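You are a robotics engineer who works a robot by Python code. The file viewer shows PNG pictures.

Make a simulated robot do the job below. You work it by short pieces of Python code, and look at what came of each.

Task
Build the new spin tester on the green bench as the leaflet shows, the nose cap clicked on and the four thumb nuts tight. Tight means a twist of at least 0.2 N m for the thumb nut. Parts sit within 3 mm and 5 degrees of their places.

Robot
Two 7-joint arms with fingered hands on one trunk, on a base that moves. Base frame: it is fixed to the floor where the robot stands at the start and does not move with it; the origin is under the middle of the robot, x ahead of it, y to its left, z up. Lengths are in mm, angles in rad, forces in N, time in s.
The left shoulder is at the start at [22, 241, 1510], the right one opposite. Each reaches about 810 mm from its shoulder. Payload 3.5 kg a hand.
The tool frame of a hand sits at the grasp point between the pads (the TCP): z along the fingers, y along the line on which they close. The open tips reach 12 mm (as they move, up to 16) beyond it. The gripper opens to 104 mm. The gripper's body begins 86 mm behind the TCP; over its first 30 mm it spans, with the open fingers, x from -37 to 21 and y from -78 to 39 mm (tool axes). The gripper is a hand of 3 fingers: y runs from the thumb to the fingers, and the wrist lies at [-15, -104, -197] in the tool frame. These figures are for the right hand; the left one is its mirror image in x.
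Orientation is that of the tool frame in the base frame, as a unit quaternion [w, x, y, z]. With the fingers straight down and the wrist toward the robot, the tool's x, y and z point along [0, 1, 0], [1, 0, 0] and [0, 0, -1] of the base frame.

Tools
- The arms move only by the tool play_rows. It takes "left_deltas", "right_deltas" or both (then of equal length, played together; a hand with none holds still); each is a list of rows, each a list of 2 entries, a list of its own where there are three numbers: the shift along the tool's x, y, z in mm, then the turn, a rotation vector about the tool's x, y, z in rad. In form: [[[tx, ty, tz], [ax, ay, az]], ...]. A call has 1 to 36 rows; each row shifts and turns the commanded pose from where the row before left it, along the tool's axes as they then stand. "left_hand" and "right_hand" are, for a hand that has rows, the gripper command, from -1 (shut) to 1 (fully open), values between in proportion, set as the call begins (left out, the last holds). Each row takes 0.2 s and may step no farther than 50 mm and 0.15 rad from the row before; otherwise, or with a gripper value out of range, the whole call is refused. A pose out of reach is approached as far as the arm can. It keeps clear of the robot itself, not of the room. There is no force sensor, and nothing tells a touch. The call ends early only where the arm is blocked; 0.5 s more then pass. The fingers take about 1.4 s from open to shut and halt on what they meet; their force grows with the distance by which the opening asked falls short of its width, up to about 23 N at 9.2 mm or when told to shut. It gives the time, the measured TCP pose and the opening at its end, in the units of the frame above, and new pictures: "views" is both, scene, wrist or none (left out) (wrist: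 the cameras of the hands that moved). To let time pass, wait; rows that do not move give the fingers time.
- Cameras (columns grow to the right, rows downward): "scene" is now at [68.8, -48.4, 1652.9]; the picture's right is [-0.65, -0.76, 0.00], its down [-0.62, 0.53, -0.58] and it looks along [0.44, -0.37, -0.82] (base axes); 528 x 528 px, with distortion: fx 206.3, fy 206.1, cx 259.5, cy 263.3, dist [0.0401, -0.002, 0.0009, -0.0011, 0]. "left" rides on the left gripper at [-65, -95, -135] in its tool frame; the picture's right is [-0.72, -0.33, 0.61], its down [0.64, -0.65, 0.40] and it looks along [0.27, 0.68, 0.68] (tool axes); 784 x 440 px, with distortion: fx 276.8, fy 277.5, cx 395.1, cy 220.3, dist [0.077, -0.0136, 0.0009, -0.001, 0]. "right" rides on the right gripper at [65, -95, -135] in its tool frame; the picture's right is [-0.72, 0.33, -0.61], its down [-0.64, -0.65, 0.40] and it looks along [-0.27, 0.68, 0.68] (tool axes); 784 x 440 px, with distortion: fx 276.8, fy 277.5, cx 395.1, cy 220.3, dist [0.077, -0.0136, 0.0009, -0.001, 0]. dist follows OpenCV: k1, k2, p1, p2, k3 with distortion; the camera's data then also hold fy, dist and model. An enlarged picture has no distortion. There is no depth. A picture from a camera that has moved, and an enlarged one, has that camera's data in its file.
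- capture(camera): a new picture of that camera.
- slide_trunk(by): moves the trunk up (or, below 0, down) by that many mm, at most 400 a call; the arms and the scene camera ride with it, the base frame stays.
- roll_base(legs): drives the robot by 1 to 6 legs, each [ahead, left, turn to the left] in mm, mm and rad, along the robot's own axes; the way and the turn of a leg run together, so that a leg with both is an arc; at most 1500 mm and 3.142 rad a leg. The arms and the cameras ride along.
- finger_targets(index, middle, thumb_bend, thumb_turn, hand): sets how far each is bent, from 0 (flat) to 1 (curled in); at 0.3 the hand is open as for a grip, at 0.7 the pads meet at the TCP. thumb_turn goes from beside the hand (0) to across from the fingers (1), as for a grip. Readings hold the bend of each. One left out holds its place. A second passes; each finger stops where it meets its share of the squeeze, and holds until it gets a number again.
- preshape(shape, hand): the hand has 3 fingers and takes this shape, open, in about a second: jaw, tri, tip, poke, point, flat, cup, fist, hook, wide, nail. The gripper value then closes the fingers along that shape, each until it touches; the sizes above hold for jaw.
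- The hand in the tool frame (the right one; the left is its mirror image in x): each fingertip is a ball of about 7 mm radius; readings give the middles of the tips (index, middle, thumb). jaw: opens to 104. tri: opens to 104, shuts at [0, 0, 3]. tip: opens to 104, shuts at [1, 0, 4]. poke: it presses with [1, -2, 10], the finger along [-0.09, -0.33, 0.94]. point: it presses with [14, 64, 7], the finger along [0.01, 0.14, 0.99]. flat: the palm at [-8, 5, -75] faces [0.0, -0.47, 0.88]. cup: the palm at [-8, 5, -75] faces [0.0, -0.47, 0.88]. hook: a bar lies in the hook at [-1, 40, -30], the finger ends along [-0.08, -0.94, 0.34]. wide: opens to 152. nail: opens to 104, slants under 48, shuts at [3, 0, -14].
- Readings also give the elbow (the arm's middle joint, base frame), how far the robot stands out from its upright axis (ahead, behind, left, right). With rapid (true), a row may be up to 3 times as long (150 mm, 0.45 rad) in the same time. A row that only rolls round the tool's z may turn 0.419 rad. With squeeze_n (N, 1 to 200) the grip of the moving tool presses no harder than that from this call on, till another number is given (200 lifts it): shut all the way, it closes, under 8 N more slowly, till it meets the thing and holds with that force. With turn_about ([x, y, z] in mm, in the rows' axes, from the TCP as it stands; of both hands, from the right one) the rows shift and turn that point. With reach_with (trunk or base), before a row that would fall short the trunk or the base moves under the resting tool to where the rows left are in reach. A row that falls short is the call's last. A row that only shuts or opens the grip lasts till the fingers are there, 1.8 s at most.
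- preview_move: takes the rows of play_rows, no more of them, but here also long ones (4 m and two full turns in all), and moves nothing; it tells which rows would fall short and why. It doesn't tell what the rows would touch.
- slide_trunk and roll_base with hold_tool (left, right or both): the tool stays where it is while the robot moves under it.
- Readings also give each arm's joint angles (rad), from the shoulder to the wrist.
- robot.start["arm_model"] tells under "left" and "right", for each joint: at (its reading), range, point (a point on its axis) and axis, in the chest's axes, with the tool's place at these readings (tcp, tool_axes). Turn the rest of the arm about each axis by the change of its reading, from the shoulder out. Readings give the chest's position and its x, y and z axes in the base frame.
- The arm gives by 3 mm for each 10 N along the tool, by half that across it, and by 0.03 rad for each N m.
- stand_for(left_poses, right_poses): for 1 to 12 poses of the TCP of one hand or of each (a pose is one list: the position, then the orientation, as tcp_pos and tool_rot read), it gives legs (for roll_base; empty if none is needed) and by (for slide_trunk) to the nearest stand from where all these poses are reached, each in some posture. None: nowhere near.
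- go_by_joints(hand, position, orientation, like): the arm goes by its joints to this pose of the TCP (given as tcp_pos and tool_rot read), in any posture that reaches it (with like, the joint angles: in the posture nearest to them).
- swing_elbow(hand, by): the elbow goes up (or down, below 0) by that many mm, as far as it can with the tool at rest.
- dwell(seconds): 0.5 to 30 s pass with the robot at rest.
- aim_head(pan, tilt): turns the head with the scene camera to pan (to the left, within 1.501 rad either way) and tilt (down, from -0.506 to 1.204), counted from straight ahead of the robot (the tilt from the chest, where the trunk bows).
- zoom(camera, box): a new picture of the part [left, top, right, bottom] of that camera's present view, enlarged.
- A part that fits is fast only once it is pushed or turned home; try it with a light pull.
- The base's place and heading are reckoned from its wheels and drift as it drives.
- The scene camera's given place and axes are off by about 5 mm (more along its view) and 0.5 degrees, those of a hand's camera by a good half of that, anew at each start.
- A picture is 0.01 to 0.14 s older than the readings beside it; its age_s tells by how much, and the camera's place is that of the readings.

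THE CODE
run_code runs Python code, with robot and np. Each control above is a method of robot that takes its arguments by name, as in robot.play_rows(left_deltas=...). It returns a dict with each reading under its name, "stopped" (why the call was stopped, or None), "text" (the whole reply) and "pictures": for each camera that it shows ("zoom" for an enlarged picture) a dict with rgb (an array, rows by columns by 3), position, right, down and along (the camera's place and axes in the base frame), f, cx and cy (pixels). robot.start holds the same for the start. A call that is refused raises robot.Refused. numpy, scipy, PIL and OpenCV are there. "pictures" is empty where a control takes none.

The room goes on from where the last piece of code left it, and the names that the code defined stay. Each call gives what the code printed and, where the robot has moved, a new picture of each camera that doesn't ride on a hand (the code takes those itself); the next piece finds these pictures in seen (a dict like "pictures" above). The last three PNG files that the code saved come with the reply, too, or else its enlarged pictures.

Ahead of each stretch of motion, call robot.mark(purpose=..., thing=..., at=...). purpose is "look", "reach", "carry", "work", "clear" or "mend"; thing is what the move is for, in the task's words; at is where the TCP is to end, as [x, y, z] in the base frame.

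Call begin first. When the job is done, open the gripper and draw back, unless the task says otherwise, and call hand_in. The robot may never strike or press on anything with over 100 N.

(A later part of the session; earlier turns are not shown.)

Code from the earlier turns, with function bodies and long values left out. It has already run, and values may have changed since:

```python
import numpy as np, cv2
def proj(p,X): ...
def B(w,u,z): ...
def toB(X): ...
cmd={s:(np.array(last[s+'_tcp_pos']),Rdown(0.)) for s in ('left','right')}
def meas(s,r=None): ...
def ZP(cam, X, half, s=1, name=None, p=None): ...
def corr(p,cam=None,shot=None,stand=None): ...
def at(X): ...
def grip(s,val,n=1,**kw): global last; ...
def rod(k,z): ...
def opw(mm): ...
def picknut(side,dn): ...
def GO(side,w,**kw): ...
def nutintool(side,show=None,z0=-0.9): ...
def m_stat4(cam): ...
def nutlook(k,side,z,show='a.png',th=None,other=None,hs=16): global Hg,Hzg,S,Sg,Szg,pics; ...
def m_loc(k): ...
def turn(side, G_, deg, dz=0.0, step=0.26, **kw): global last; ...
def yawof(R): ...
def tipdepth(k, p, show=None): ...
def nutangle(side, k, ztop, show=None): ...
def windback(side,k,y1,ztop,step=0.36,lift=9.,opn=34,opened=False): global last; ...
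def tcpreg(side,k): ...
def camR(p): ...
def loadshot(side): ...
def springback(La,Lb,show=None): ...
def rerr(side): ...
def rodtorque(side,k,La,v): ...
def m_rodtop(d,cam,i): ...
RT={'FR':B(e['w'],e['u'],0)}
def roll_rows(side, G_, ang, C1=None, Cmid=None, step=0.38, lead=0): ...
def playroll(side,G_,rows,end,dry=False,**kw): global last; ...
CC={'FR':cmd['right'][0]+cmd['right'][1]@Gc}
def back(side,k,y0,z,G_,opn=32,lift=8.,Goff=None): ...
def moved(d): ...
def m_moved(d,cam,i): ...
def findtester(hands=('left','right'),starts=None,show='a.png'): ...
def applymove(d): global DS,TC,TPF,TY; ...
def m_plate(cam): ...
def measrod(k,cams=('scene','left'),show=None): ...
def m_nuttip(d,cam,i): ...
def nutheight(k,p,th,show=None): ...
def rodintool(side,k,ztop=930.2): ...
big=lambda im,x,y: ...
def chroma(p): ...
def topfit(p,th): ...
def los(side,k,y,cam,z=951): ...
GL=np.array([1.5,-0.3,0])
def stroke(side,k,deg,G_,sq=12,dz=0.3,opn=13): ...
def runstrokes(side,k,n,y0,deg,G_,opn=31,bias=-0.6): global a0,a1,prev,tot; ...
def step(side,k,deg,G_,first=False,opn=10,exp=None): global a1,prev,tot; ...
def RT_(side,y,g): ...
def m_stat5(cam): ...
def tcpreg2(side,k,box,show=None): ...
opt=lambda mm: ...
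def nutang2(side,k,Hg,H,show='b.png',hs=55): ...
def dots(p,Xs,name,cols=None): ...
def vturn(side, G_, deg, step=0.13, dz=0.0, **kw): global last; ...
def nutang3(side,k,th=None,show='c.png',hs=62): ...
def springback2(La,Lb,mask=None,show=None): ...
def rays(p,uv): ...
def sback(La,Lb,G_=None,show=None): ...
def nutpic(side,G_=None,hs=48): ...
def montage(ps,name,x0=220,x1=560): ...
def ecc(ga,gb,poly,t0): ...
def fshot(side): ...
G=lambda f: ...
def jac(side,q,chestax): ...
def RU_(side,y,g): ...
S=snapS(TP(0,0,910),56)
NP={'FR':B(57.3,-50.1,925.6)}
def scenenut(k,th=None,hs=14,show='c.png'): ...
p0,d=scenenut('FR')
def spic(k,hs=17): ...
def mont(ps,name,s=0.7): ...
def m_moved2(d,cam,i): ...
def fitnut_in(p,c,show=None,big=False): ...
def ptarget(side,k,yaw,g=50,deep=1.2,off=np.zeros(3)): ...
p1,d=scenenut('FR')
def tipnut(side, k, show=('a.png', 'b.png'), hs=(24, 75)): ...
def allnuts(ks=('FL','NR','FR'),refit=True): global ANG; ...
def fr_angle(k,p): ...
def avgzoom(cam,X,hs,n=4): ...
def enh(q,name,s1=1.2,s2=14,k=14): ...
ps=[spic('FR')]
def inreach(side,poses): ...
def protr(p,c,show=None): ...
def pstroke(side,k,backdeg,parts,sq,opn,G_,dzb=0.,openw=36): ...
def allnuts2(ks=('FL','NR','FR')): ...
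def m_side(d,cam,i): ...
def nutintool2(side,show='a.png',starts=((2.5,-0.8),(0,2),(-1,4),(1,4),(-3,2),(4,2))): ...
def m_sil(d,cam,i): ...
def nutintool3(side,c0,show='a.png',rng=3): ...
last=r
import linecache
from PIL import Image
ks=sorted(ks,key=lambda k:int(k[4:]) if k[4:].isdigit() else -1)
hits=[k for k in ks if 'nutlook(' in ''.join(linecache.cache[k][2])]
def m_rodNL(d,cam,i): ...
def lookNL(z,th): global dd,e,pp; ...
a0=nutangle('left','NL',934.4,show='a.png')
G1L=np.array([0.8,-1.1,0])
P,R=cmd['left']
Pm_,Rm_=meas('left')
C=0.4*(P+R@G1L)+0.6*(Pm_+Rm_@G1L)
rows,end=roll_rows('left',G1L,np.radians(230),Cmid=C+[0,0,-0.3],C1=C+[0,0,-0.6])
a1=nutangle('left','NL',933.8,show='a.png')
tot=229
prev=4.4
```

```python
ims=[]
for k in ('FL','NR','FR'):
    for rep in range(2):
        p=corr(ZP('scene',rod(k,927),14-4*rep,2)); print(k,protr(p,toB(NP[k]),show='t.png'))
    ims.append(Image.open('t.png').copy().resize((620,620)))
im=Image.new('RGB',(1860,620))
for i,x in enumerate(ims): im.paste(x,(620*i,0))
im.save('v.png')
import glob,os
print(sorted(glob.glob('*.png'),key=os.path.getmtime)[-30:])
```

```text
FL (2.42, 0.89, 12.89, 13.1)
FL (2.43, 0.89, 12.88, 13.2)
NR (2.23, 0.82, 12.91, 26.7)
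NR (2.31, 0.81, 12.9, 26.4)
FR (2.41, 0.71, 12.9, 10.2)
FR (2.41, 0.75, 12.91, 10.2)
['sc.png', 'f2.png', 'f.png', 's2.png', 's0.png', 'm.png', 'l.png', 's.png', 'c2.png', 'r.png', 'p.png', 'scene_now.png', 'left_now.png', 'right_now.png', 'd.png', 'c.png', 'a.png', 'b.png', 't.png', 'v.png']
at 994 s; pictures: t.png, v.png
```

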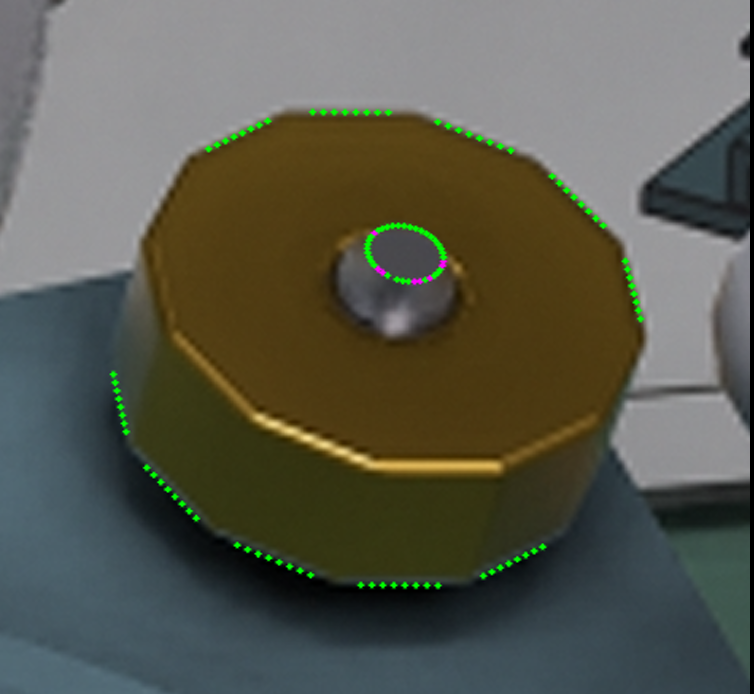

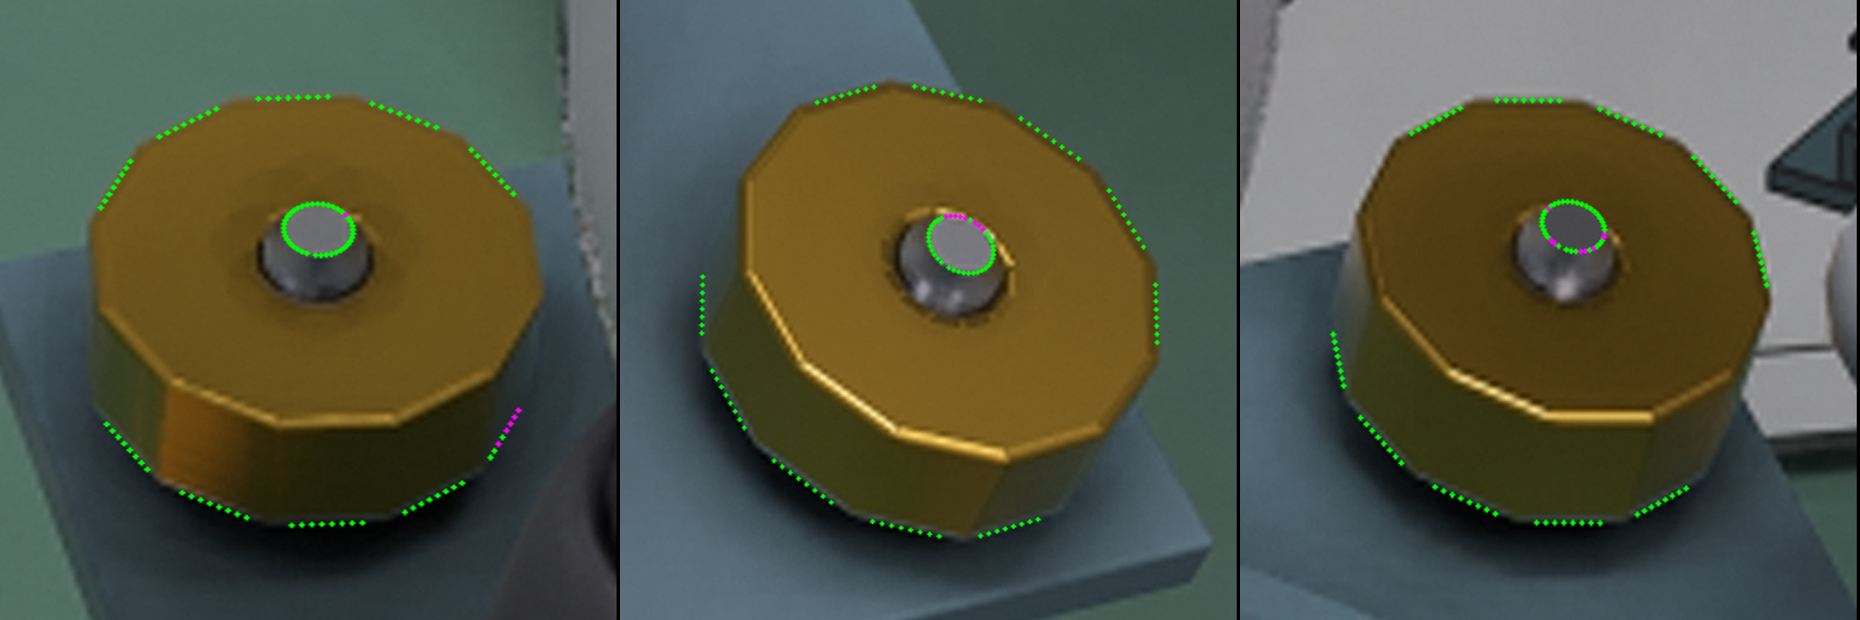

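```python
cands=[]
def scan(name,v,depth=0):
    if isinstance(v,dict) and 'rgb' in v and 'position' in v:
        cands.append((name,v))
    elif depth<2 and isinstance(v,dict) and len(v)<40:
        for kk,x in v.items(): scan(name+'[%r]'%kk,x,depth+1)
    elif depth<2 and isinstance(v,(list,tuple)) and len(v)<60:
        for i,x in enumerate(v): scan(name+'[%d]'%i,x,depth+1)
for n_,v in list(globals().items()):
    if n_ in ('cands',): continue
    scan(n_,v)
for n_,v in cands:
    if v.get('cam')=='scene' and v['f']>2500: print(n_,round(v['f']),np.round(v['position']),v['rgb'].shape,[round(float(np.linalg.norm(np.cross(np.array(v['along']),(NP[k]-v['position']))))) for k in ('FL','NR','FR')])
hits=[k for k in ks if 'protr(' in ''.join(linecache.cache[k][2]) or 'allnuts2' in ''.join(linecache.cache[k][2])]
print(hits)
hits=[k for k in ks if 'def protr' in ''.join(linecache.cache[k][2])]
print(hits)
```

```text
Traceback (most recent call last):
  File "code456", line 11, in <module>
    scan(n_,v)
    ~~~~^^^^^^
  File "code456", line 6, in scan
    for kk,x in v.items(): scan(name+'[%r]'%kk,x,depth+1)
                                     ~~~~~~^~~
TypeError: not all arguments converted during string formatting
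at 994 s; pictures: none, as the robot has not moved
```

```python
cands=[]
def scan(name,v,depth=0):
    if isinstance(v,dict) and 'rgb' in v and 'position' in v:
        cands.append((name,v))
    elif depth<2 and isinstance(v,dict) and len(v)<40:
        for kk,x in v.items(): scan(name+'['+repr(kk)+']',x,depth+1)
    elif depth<2 and isinstance(v,(list,tuple)) and len(v)<60:
        for i,x in enumerate(v): scan(name+'[%d]'%i,x,depth+1)
for n_,v in list(globals().items()):
    if n_ in ('cands',): continue
    scan(n_,v)
for n_,v in cands:
    if v.get('cam')=='scene' and v['f']>2500: print(n_,round(v['f']),np.round(v['position']),v['rgb'].shape,[round(float(np.linalg.norm(np.cross(np.array(v['along']),(NP[k]-v['position']))))) for k in ('FL','NR','FR')])
hits=[k for k in ks if 'protr(' in ''.join(linecache.cache[k][2]) or 'allnuts2' in ''.join(linecache.cache[k][2])]
print(hits)
hits=[k for k in ks if 'def protr' in ''.join(linecache.cache[k][2])]
print(hits)
```

```text
p 6792 [ 252. -446. 1353.] (1056, 1056, 3) [54, 213, 165]
S2 3655 [ 243. -444. 1364.] (1056, 1056, 3) [52, 211, 163]
S3 5471 [ 244. -445. 1362.] (1056, 1056, 3) [52, 211, 163]
ob[0][0] 3655 [ 252. -447. 1352.] (1056, 1056, 3) [54, 213, 165]
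S2_ 2520 [ 244. -445. 1362.] (1056, 1056, 3) [52, 211, 163]
Sb 2520 [ 253. -447. 1352.] (1056, 1056, 3) [53, 212, 165]
Z2 6792 [ 244. -444. 1362.] (1056, 1056, 3) [52, 211, 163]
pics[0] 6792 [ 251. -447. 1355.] (1056, 1056, 3) [54, 214, 166]
S2g 6792 [ 252. -447. 1352.] (1056, 1056, 3) [54, 213, 165]
Sz 6792 [ 244. -444. 1363.] (1056, 1056, 3) [52, 211, 163]
Szg 6792 [ 251. -447. 1355.] (1056, 1056, 3) [54, 214, 166]
Dz 2507 [ 244. -444. 1363.] (1056, 1056, 3) [52, 211, 163]
Dzg 2507 [ 252. -446. 1351.] (1056, 1056, 3) [53, 212, 165]
Tz 3421 [ 243. -444. 1364.] (1056, 1056, 3) [52, 211, 163]
Tzg 3421 [ 252. -447. 1353.] (1056, 1056, 3) [54, 213, 165]
Nz 6792 [ 243. -444. 1364.] (1056, 1056, 3) [52, 211, 163]
Nzg 6792 [ 252. -447. 1353.] (1056, 1056, 3) [54, 213, 165]
ps[0] 3201 [ 244. -445. 1363.] (528, 528, 3) [52, 211, 163]
ps[1] 3201 [ 244. -444. 1363.] (528, 528, 3) [52, 211, 163]
ps[2] 3201 [ 244. -444. 1363.] (528, 528, 3) [52, 211, 163]
ps[3] 3201 [ 243. -445. 1363.] (528, 528, 3) [52, 211, 162]
Zs 6792 [ 253. -445. 1351.] (1056, 1056, 3) [54, 213, 166]
ps_ 6792 [ 253. -447. 1351.] (1056, 1056, 3) [53, 212, 165]
p0 6792 [ 253. -447. 1352.] (1056, 1056, 3) [54, 213, 165]
p1 6792 [ 252. -447. 1353.] (1056, 1056, 3) [54, 213, 165]
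s0 3396 [ 243. -445. 1363.] (528, 528, 3) [52, 211, 162]
s1 3396 [ 244. -445. 1363.] (528, 528, 3) [52, 211, 163]
pp[0] 6067 [ 251. -446. 1355.] (1056, 1056, 3) [55, 214, 165]
['code407', 'code408', 'code409']
['code407']
at 994 s; pictures: none, as the robot has not moved
```

```python
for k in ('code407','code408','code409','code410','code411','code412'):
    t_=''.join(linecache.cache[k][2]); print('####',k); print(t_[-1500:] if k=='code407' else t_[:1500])
for n_,v in cands:
    if v.get('cam')=='scene' and v['f']>2500:
        H_,W_=v['rgb'].shape[:2]; vis=[]
        for k in ('FL','NR','FR'):
            uv=np.ravel(proj(v,NP[k]))
            if 0<uv[0]<W_ and 0<uv[1]<H_: vis.append(k)
        print(n_,vis,v.get('clock'),v.get('age_s'))
```

```text
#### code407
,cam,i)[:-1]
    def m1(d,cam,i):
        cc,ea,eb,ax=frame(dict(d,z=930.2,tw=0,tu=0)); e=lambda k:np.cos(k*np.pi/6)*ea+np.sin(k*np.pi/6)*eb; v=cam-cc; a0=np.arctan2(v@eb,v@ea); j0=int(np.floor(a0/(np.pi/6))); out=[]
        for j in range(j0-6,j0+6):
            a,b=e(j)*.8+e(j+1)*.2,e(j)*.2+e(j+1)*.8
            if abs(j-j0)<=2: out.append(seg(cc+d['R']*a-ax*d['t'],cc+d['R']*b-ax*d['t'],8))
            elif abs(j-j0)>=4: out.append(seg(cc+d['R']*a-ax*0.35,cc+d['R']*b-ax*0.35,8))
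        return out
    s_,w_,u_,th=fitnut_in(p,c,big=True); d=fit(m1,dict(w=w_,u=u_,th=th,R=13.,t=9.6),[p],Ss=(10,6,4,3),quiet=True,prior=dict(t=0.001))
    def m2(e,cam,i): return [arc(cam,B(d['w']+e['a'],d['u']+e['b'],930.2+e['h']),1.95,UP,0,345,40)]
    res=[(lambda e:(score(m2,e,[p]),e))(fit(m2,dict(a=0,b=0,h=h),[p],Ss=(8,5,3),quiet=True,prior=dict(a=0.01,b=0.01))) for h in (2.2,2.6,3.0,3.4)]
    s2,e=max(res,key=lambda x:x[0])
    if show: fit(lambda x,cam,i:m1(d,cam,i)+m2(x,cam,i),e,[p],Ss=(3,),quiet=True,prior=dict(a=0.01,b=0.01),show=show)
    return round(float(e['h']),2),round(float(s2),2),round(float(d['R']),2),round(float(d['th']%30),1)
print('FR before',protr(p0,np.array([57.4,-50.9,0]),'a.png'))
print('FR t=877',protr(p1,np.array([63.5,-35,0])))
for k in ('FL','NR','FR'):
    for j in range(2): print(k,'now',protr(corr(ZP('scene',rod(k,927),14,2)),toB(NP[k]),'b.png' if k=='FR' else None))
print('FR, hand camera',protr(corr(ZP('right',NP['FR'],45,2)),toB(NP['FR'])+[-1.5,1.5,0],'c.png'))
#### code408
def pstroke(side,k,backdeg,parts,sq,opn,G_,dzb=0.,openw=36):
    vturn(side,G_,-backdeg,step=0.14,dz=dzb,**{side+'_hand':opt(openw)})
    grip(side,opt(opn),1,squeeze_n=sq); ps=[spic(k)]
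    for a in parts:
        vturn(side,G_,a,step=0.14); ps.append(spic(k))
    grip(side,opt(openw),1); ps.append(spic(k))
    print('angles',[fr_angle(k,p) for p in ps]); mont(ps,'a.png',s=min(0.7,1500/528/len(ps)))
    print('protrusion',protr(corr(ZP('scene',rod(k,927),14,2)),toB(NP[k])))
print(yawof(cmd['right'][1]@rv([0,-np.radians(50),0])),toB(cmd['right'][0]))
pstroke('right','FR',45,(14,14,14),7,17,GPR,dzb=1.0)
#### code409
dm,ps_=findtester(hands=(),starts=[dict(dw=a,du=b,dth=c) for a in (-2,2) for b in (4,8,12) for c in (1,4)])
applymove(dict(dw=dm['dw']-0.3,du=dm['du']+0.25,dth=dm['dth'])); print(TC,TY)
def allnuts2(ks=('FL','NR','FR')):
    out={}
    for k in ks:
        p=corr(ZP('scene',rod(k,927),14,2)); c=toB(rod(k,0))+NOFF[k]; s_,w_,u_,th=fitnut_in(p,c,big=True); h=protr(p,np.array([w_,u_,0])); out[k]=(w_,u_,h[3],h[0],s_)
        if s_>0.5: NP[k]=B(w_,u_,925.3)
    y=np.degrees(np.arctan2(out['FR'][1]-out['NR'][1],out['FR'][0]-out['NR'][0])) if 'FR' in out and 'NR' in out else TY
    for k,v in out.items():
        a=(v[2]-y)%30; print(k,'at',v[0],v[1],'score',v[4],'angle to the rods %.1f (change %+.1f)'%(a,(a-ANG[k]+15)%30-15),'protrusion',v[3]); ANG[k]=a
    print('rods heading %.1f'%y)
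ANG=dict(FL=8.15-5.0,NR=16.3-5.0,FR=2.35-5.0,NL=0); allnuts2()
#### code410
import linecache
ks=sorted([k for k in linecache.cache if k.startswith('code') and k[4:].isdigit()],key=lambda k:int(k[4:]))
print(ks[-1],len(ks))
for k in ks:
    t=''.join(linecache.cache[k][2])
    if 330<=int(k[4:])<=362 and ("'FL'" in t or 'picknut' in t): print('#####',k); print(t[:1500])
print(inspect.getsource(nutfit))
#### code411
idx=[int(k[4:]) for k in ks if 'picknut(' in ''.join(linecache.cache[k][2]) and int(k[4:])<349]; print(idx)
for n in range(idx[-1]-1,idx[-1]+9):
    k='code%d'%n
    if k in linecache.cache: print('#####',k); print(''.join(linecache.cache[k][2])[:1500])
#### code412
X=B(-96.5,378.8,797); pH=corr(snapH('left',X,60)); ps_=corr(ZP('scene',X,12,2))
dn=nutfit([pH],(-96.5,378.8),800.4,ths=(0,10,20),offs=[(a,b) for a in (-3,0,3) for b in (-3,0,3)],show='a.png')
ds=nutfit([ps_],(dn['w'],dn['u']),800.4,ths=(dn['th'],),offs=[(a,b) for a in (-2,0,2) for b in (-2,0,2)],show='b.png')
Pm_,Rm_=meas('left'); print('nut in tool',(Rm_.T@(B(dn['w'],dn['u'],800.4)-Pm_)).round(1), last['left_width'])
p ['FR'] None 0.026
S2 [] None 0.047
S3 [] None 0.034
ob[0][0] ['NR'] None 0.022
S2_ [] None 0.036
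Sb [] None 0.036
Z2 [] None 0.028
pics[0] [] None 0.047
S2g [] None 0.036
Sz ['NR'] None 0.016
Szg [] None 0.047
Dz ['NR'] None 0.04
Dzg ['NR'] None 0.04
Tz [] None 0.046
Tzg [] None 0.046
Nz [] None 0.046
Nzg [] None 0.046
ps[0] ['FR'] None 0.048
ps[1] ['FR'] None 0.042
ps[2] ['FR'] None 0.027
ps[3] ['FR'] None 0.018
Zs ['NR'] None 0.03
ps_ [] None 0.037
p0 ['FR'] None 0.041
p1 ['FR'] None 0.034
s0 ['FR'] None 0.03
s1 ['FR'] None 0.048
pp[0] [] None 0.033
at 994 s; pictures: none, as the robot has not moved
```

```python
print('FR before',protr(p0,np.array([57.4,-50.9,0]),'t0.png'))
print('FR t=877',protr(p1,np.array([63.5,-35,0]),'t1.png'))
pn=corr(ZP('scene',rod('FR',927),14,2)); print('now',protr(pn,toB(NP['FR']),'t2.png'))
im=Image.new('RGB',(1860,620))
for i,n_ in enumerate(('t0.png','t1.png','t2.png')): im.paste(Image.open(n_).resize((620,570)),(620*i,0))
im.save('v.png')
for j in range(4):
    q=ps[j]; print(j,protr(corr(q),toB(NP['FR'])) if True else '')
```

```text
FR before (2.56, 0.77, 12.92, 25.9)
FR t=877 (2.6, 0.79, 12.93, 19.3)
now (2.41, 0.74, 12.91, 10.1)
0 (1.69, 0.29, 12.51, 3.8)
1 (3.66, 0.48, 12.53, 0.6)
2 (4.64, 0.58, 12.24, 5.2)
3 (7.01, 0.35, 11.52, 17.9)
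at 994 s; pictures: t1.png, t2.png, v.png
```

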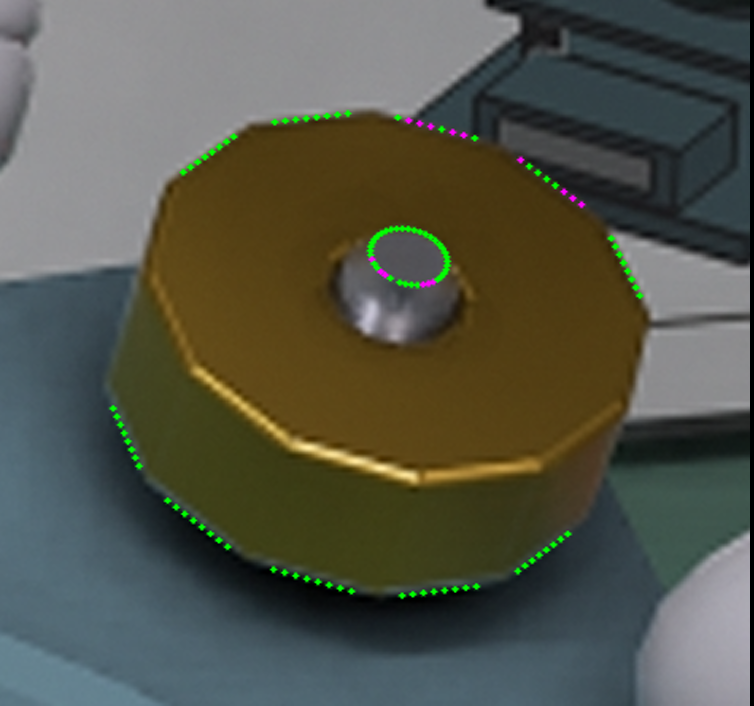

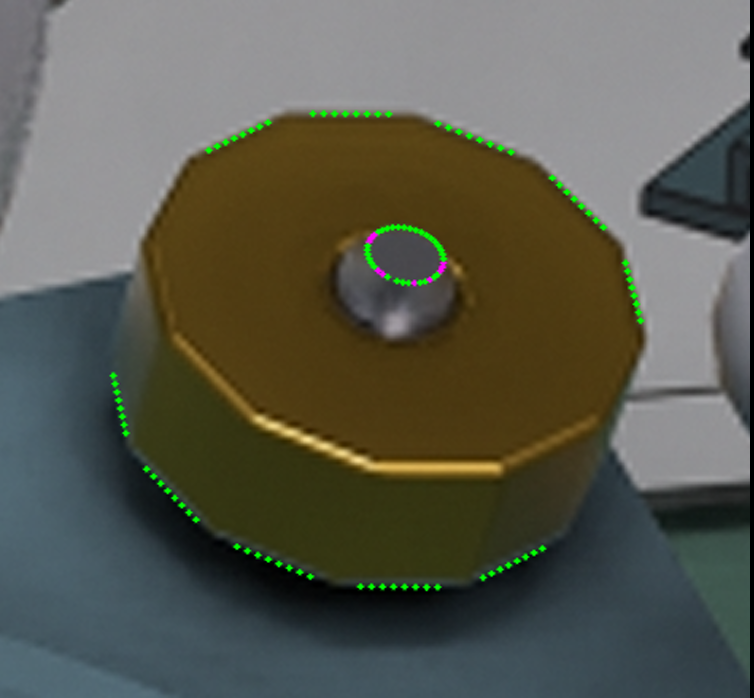

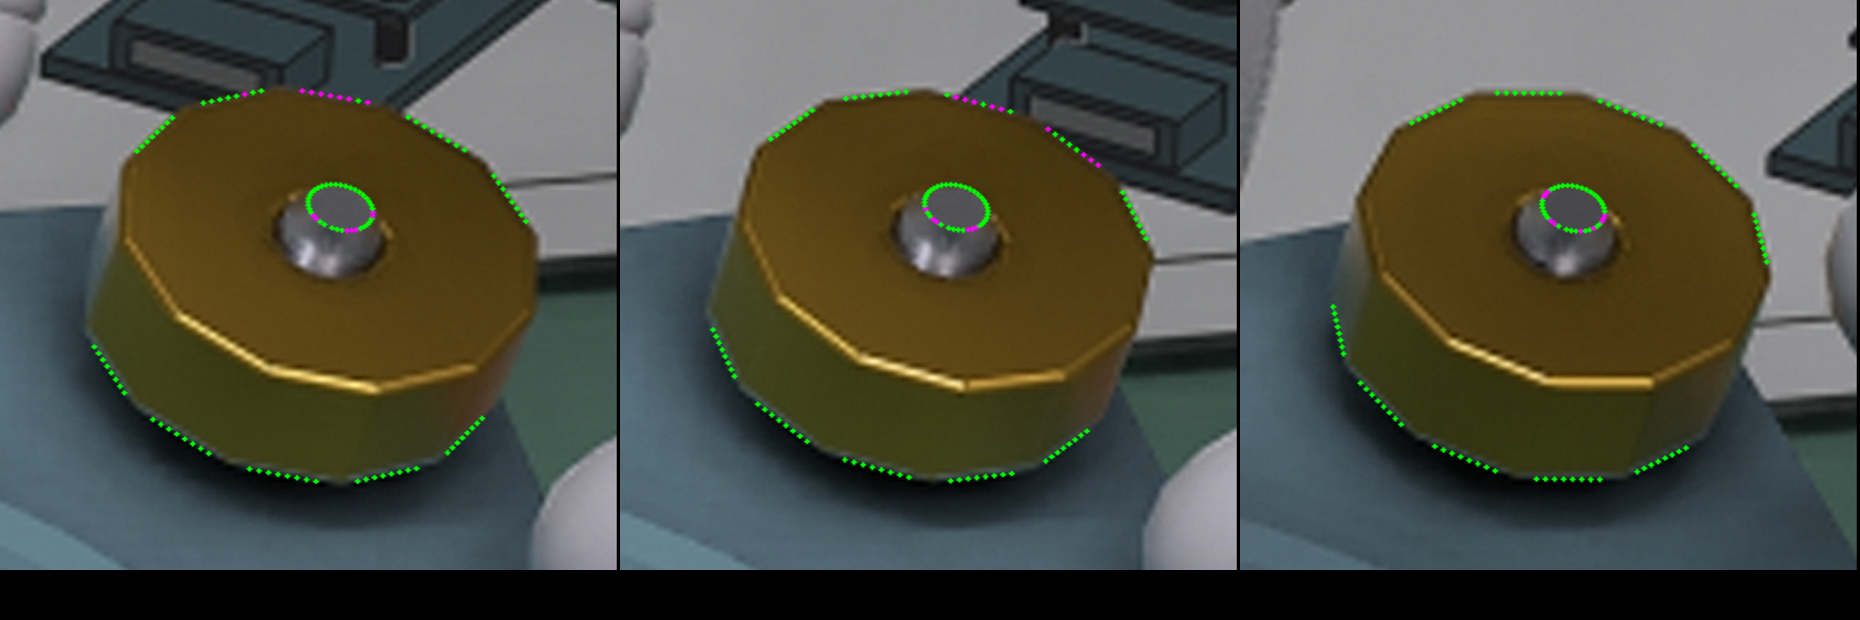

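```python
grip('left',opw(31),1)
allnuts2()
print(nutangle('left','NL',932.3))
```

```text
left width 31.1 tips [[-6.0, 22.2, 3.5], [11.5, 22.1, 2.9], [0.1, -23.7, 2.9]] bend [0.59, 0.59, 0.58, 1.0] t 995.2 None
FL at 48.7 95.9 score 0.72 angle to the rods 4.0 (change +0.1) protrusion 2.43
NR at -50.5 -41.8 score 0.66 angle to the rods 17.4 (change +0.1) protrusion 2.26
FR at 67.8 -22.6 score 0.63 angle to the rods 0.9 (change -0.1) protrusion 2.44
rods heading 9.2
nut angle 23.7 (score 0.54), to hand 15.7, tip depth -0.03 (score 0.66), seen offset -1.9 -2.0
(np.float64(23.65837825783227), np.float64(15.652531206864978), np.float64(-0.026738238539598187))
at 995 s; pictures: scene, 3368_zoom.png, 3370_zoom.png, 3372_zoom.png
```

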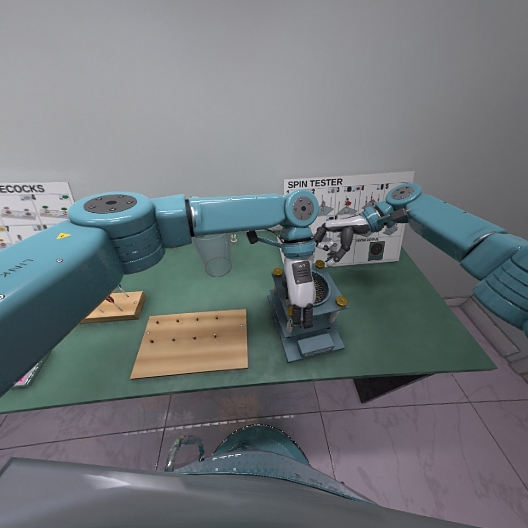

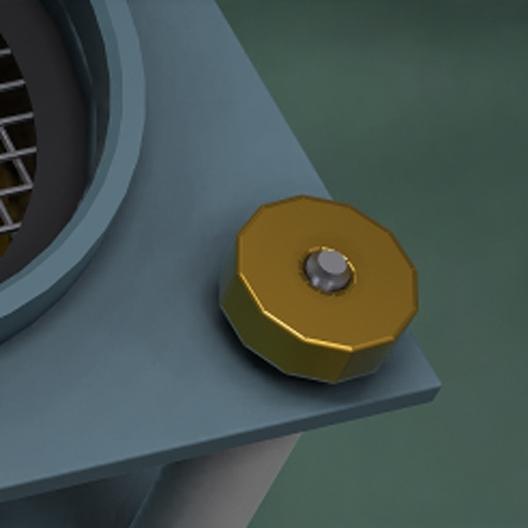

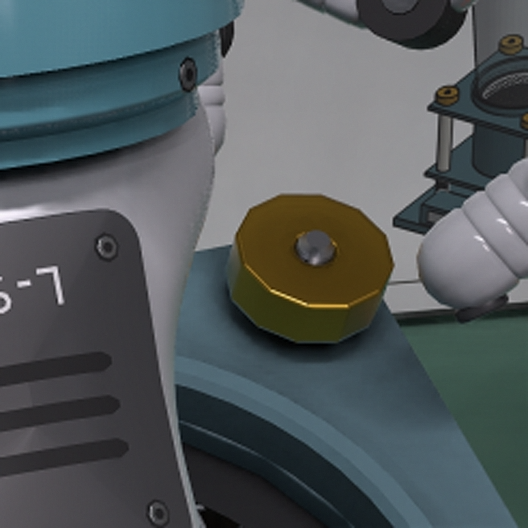

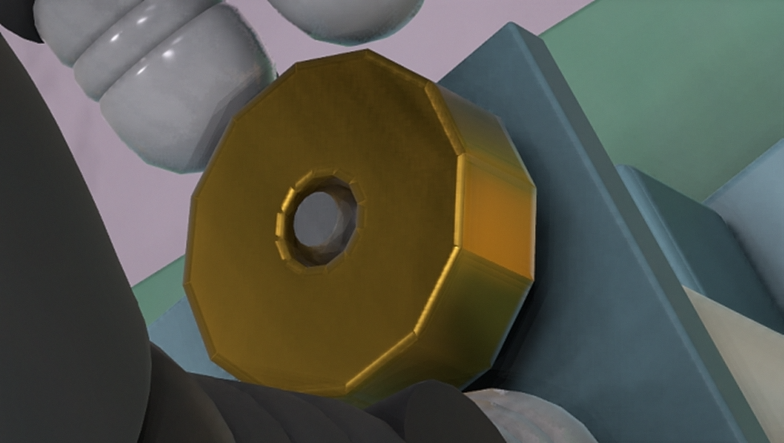

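```python
robot.mark(purpose='work',thing='thumb nut (near left): screw down',at=at(cmd['left'][0]))
GL2=np.array([1.4,-0.7,0])
runstrokes('left','NL',3,58,230,GL2)
allnuts2()
q=ZP('right',rod('NL',925),45,2,name='b.png')
```

```text
yaw 58 err tool [ 1.1 -0.  -0.6] rot [-0.8 -1.8  2.5] tips [[-6.0, 22.2, 3.5], [10.4, 22.9, 2.5], [0.1, -23.7, 2.9]] [0.59, 0.58, 0.59, 1.0] t 998.8
nut angle 23.7 (score 0.53), to hand 25.5, tip depth -0.12 (score 0.69), seen offset -1.8 -0.7
yaw -172 err tool [-2.3  1.2 -0.6] rot [ 0.   0.  -5.5] tips [[-6.1, 12.8, 4.3], [11.3, 14.0, 2.8], [-0.9, -14.3, 3.4]] [0.65, 0.65, 0.64, 1.0] t 1003.2
nut angle 18.6 (score 0.32), to hand 11.0, tip depth -1.51 (score 0.68), seen offset -0.7 -1.2
advance 215 total 905
lag
FL at 48.7 95.9 score 0.71 angle to the rods 3.9 (change -0.1) protrusion 2.43
NR at -50.5 -41.7 score 0.64 angle to the rods 17.5 (change +0.1) protrusion 2.25
FR at 67.9 -22.3 score 0.6 angle to the rods 0.5 (change -0.4) protrusion 2.42
rods heading 9.3
at 1003 s; pictures: scene, a.png, b.png
```

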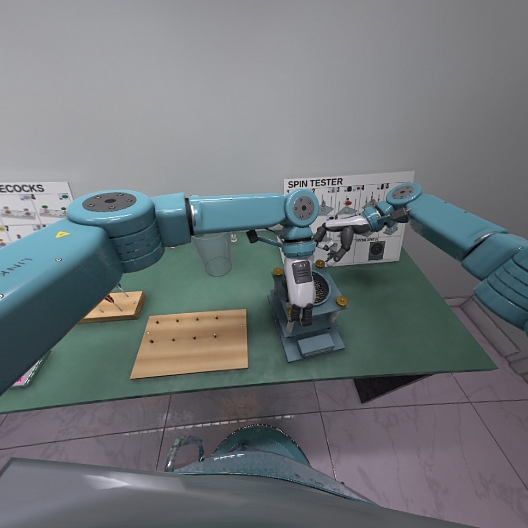

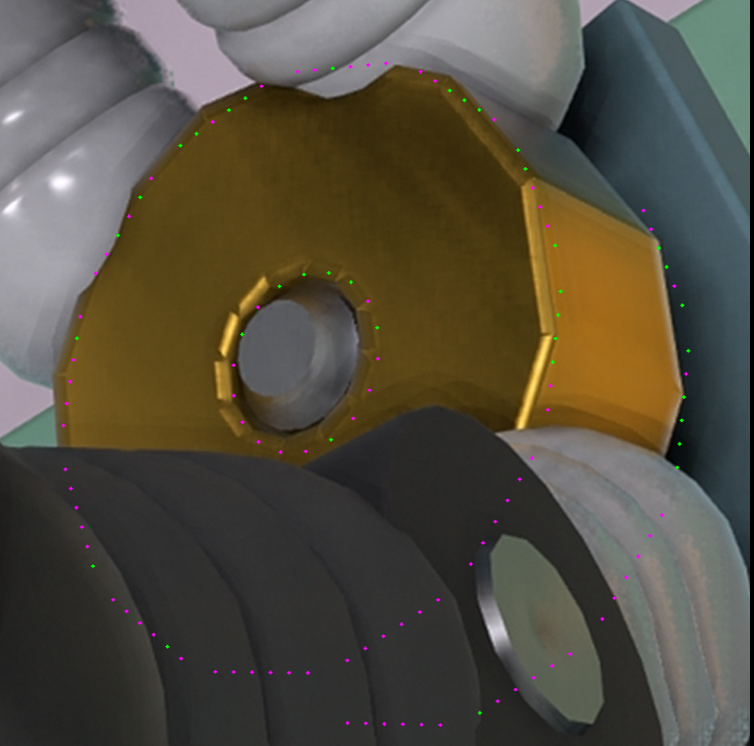

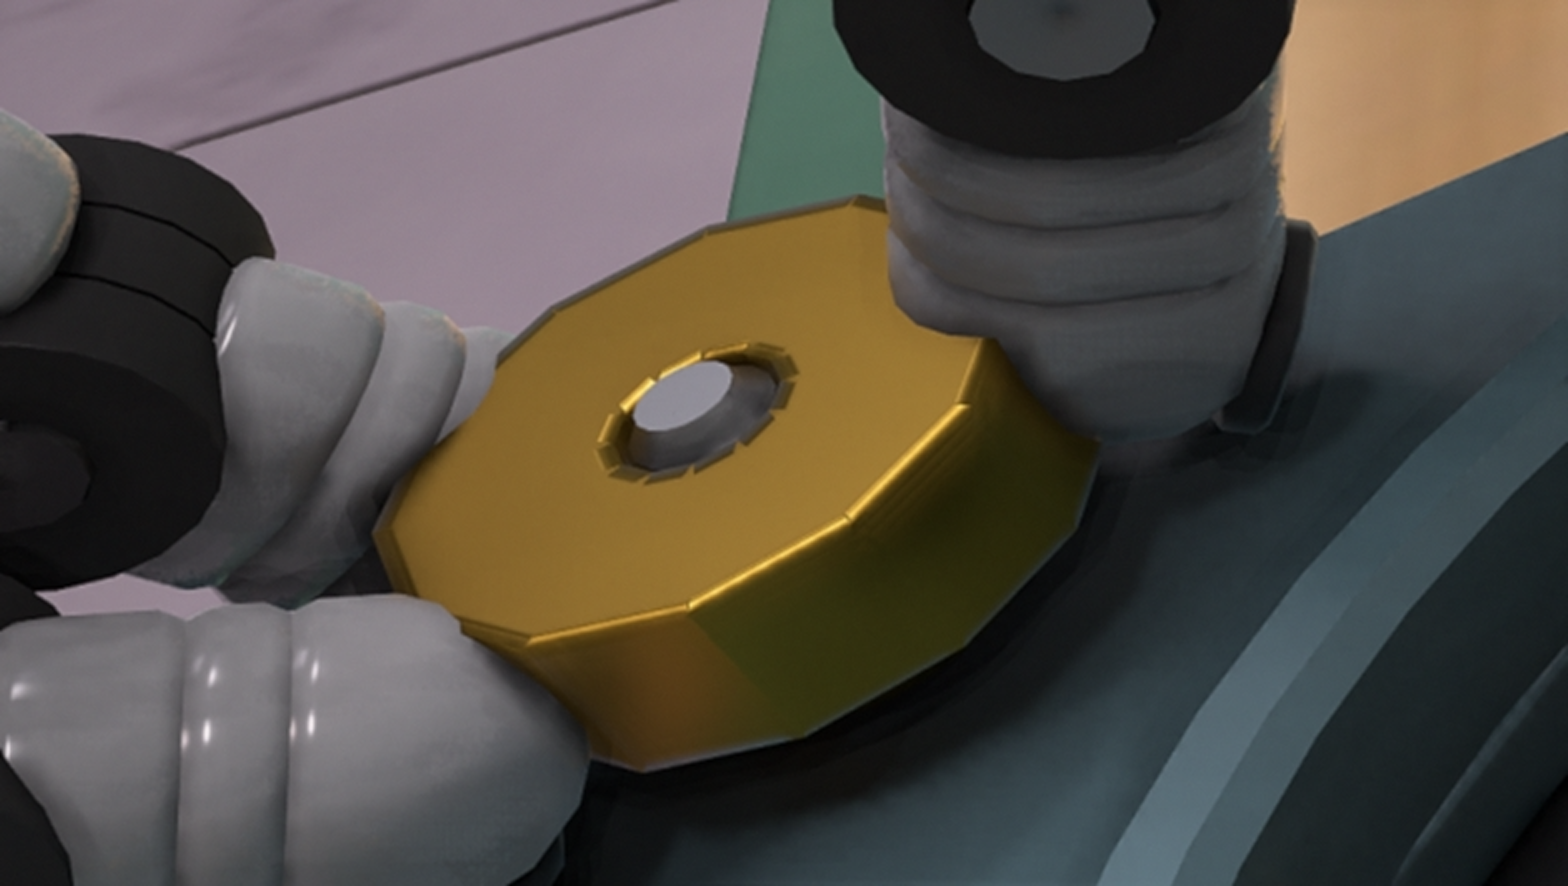

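```python
for n_,v in cands:
    if v.get('cam') in ('scene','left','right') and v['f']>900:
        H_,W_=v['rgb'].shape[:2]; vis=[]
        for k in ('FL','NR','FR'):
            uv=np.ravel(proj(v,NP[k]))
            if 40<uv[0]<W_-40 and 40<uv[1]<H_-40 and np.dot(NP[k]-v['position'],v['along'])>0: vis.append(k)
        if vis: print(n_,v['cam'],round(v['f']),vis,end=' | ')
print()
print(protr(corr(S),toB(NP['FL']),'t0.png'))
Image.fromarray(S['rgb']).save('v.png')
```

```text
p scene 6792 ['FR'] | pr right 4358 ['FR'] | pa left 1301 ['FR'] | pb scene 1372 ['FL', 'NR', 'FR'] | PA right 1085 ['FL', 'FR'] | PB right 1276 ['NR', 'FR'] | S1 scene 2478 ['FL'] | S4 scene 2480 ['FL', 'NR', 'FR'] | S0 scene 1954 ['FL', 'NR', 'FR'] | R3 right 1049 ['FL'] | S6 scene 1911 ['FL', 'NR', 'FR'] | A1 scene 2196 ['FL', 'NR'] | RA right 1320 ['NR', 'FR'] | ob[0][0] scene 3655 ['NR'] | S scene 1954 ['FL', 'NR', 'FR'] | Sg scene 1954 ['FL', 'NR', 'FR'] | Rg right 1131 ['FL', 'NR', 'FR'] | Lg left 2459 ['FL', 'FR'] | Sg0 scene 2195 ['FL', 'NR', 'FR'] | Rg0 right 1740 ['NR'] | Sc scene 2489 ['NR'] | Sz scene 6792 ['NR'] | Sw scene 1954 ['FL', 'NR', 'FR'] | Swg scene 1226 ['FL', 'NR', 'FR'] | Dzg scene 2507 ['NR'] | Mz scene 2184 ['FL'] | Mzg scene 2184 ['FL'] | Sw2 scene 1226 ['FL', 'NR', 'FR'] | g2 right 7250 ['FR'] | H right 1022 ['NR', 'FR'] | Hc right 1124 ['NR'] | Hl right 1126 ['FL', 'NR'] | Hu right 1126 ['FL', 'NR'] | ps[0] scene 3201 ['FR'] | ps[1] scene 3201 ['FR'] | ps[2] scene 3201 ['FR'] | ps[3] scene 3201 ['FR'] | Wd left 1843 ['FL', 'FR'] | Wg left 1843 ['FL', 'FR'] | Zg left 8914 ['FR'] | Zs scene 6792 ['NR'] | Zold left 8914 ['FR'] | Znew left 8914 ['FR'] | p0 scene 6792 ['FR'] | p1 scene 6792 ['FR'] | pz scene 2272 ['FR'] | s0 scene 3396 ['FR'] | s1 scene 3396 ['FR'] | O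 right 1853 ['FR'] | Og right 1853 ['FR'] | 
(2.53, 0.95, 12.94, 11.7)
at 1003 s; pictures: t0.png, v.png
```

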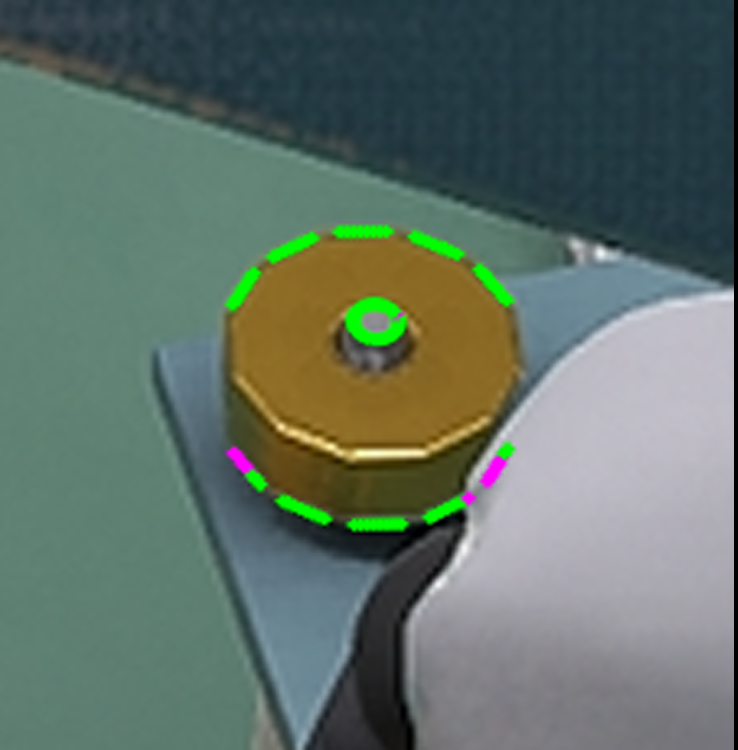

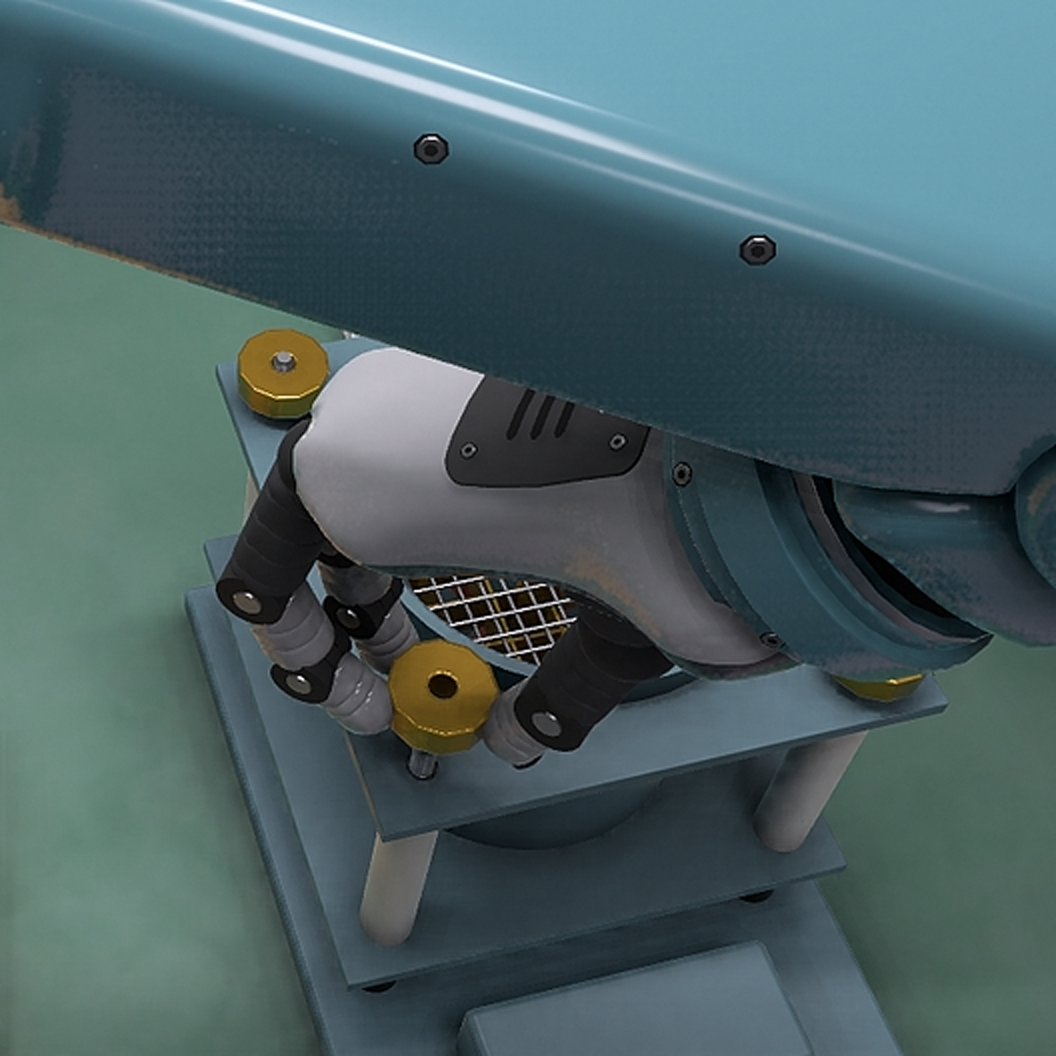

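```python
def runs2(n,y0,deg,G_,sq=8,opn=14):
    global tot,prev,a0,a1
    for i in range(n):
        back('left','NL',y0,max(931.0,934.2-tot/360-1.2),G_,opn=31,Goff=G_+[0,-0.6,0]); a0=nutangle('left','NL',934.2-tot/360); tot+=((prev-a0[0])+15)%30-15; prev=a0[0]
        stroke('left','NL',deg,G_,sq=sq,opn=opn,dz=0.3 if cmd['left'][0][2]>931.3 else 0.)
        a1=nutangle('left','NL',934.2-(tot+deg)/360,show='a.png'); adv=(prev-a1[0]-(deg-5)+15)%30-15+deg-5; tot+=adv; prev=a1[0]; print('advance %.0f total %.0f'%(adv,tot))
runs2(2,58,230,GL2)
q=ZP('right',rod('NL',925),45,2,name='b.png')
```

```text
yaw 58 err tool [ 0.6 -0.1 -1.3] rot [-0.8 -1.8  0.6] tips [[-7.2, 23.4, 4.2], [12.5, 21.6, 3.3], [-1.5, -24.4, 2.1]] [0.58, 0.58, 0.58, 1.0] t 1007.7
nut angle 5.2 (score 0.46), to hand 7.2, tip depth -0.74 (score 0.78), seen offset -2.1 -0.1
yaw -172 err tool [-1.2  0.7  1.1] rot [-2.6  3.  -1.4] tips [[-6.3, 13.6, 3.5], [10.1, 14.3, 2.6], [-1.4, -14.0, 2.2]] [0.67, 0.65, 0.64, 1.0] t 1012.0
nut angle 22.6 (score 0.33), to hand 14.7, tip depth -1.33 (score 0.67), seen offset -1.6 -1.3
advance 223 total 1141
yaw 58 err tool [ 1.1  0.2 -0.4] rot [ 0.   0.  -3.8] tips [[-6.1, 21.6, 3.7], [10.3, 21.9, 4.5], [-0.3, -23.7, 2.7]] [0.58, 0.58, 0.58, 1.0] t 1016.6
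nut angle 23.1 (score 0.50), to hand 25.3, tip depth -1.33 (score 0.65), seen offset -1.9 0.4
yaw -172 err tool [-0.5  1.9 -1.6] rot [ 2.6 -3.  -4.2] tips [[-6.3, 12.7, 4.2], [10.7, 13.6, 3.8], [-0.4, -16.3, 3.4]] [0.66, 0.65, 0.63, 1.0] t 1020.8
nut angle 19.7 (score 0.23), to hand 11.9, tip depth 2.10 (score 0.35), seen offset -0.5 -2.9
advance 213 total 1354
at 1021 s; pictures: scene, a.png, b.png
```

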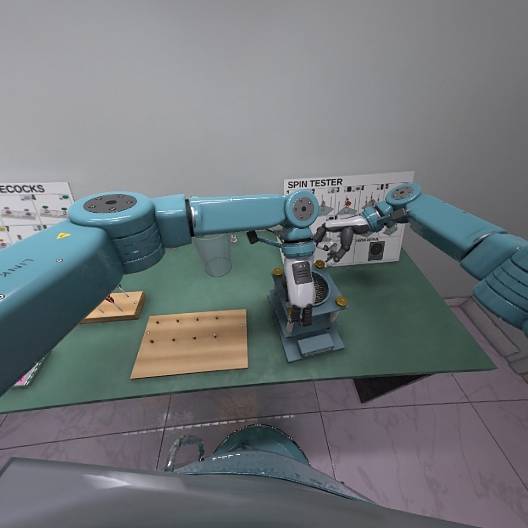

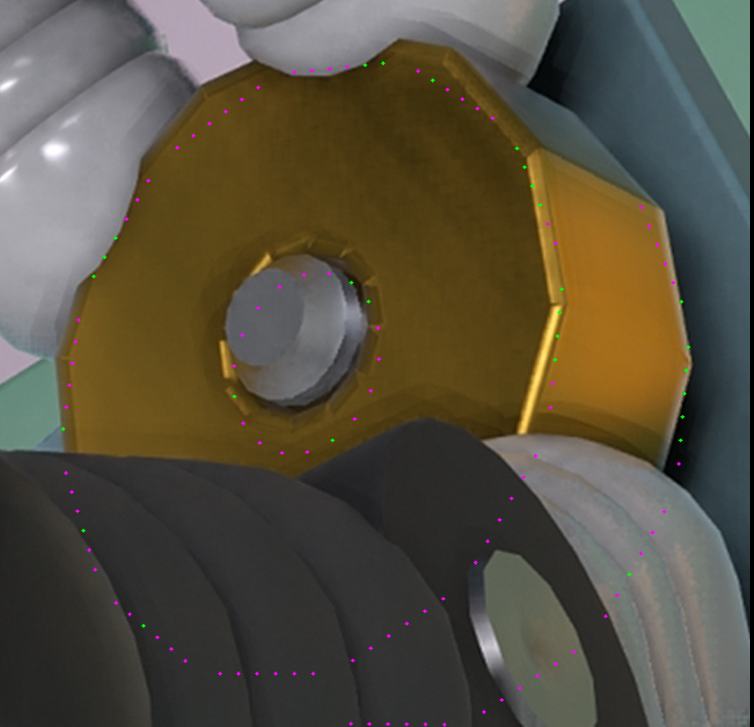

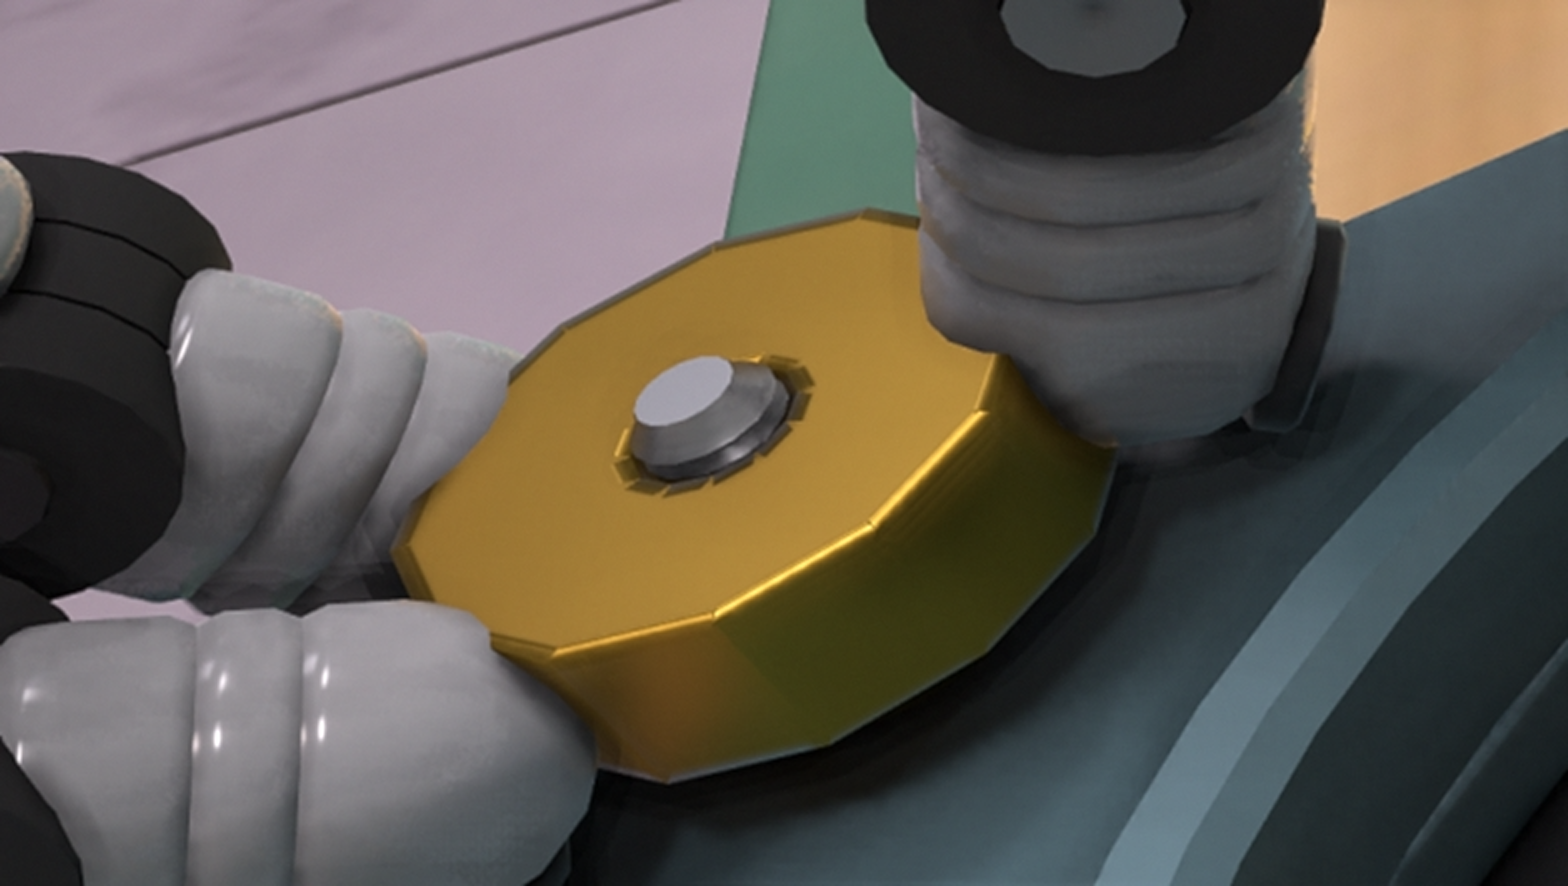

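```python
print(last['left_width'])
back('left','NL',58,930.7,GL2,opn=31,Goff=GL2+[0,-0.6,0]); a0=nutangle('left','NL',930.7)
p=corr(ZP('scene',rod('NL',927),14,2)); c=toB(RT['NL']); s_,w_,u_,th=fitnut_in(p,c,big=True); print(s_,w_,u_,th,protr(p,np.array([w_,u_,0]),'b.png')); NP['NL']=B(w_,u_,925.3)
```

```text
17.0
yaw 58 err tool [ 0.8 -0.4 -1.1] rot [ 1.  -2.6  0.6] tips [[-5.1, 22.0, 3.9], [12.0, 21.9, 3.0], [0.0, -24.2, 3.2]] [0.59, 0.59, 0.57, 1.0] t 1025.4
nut angle 7.2 (score 0.45), to hand 9.2, tip depth -1.58 (score 0.65), seen offset -0.1 -1.7
0.6 -69.4 76.6 6.4 (2.05, 0.9, 12.95, 6.1)
at 1025 s; pictures: scene, b.png
```

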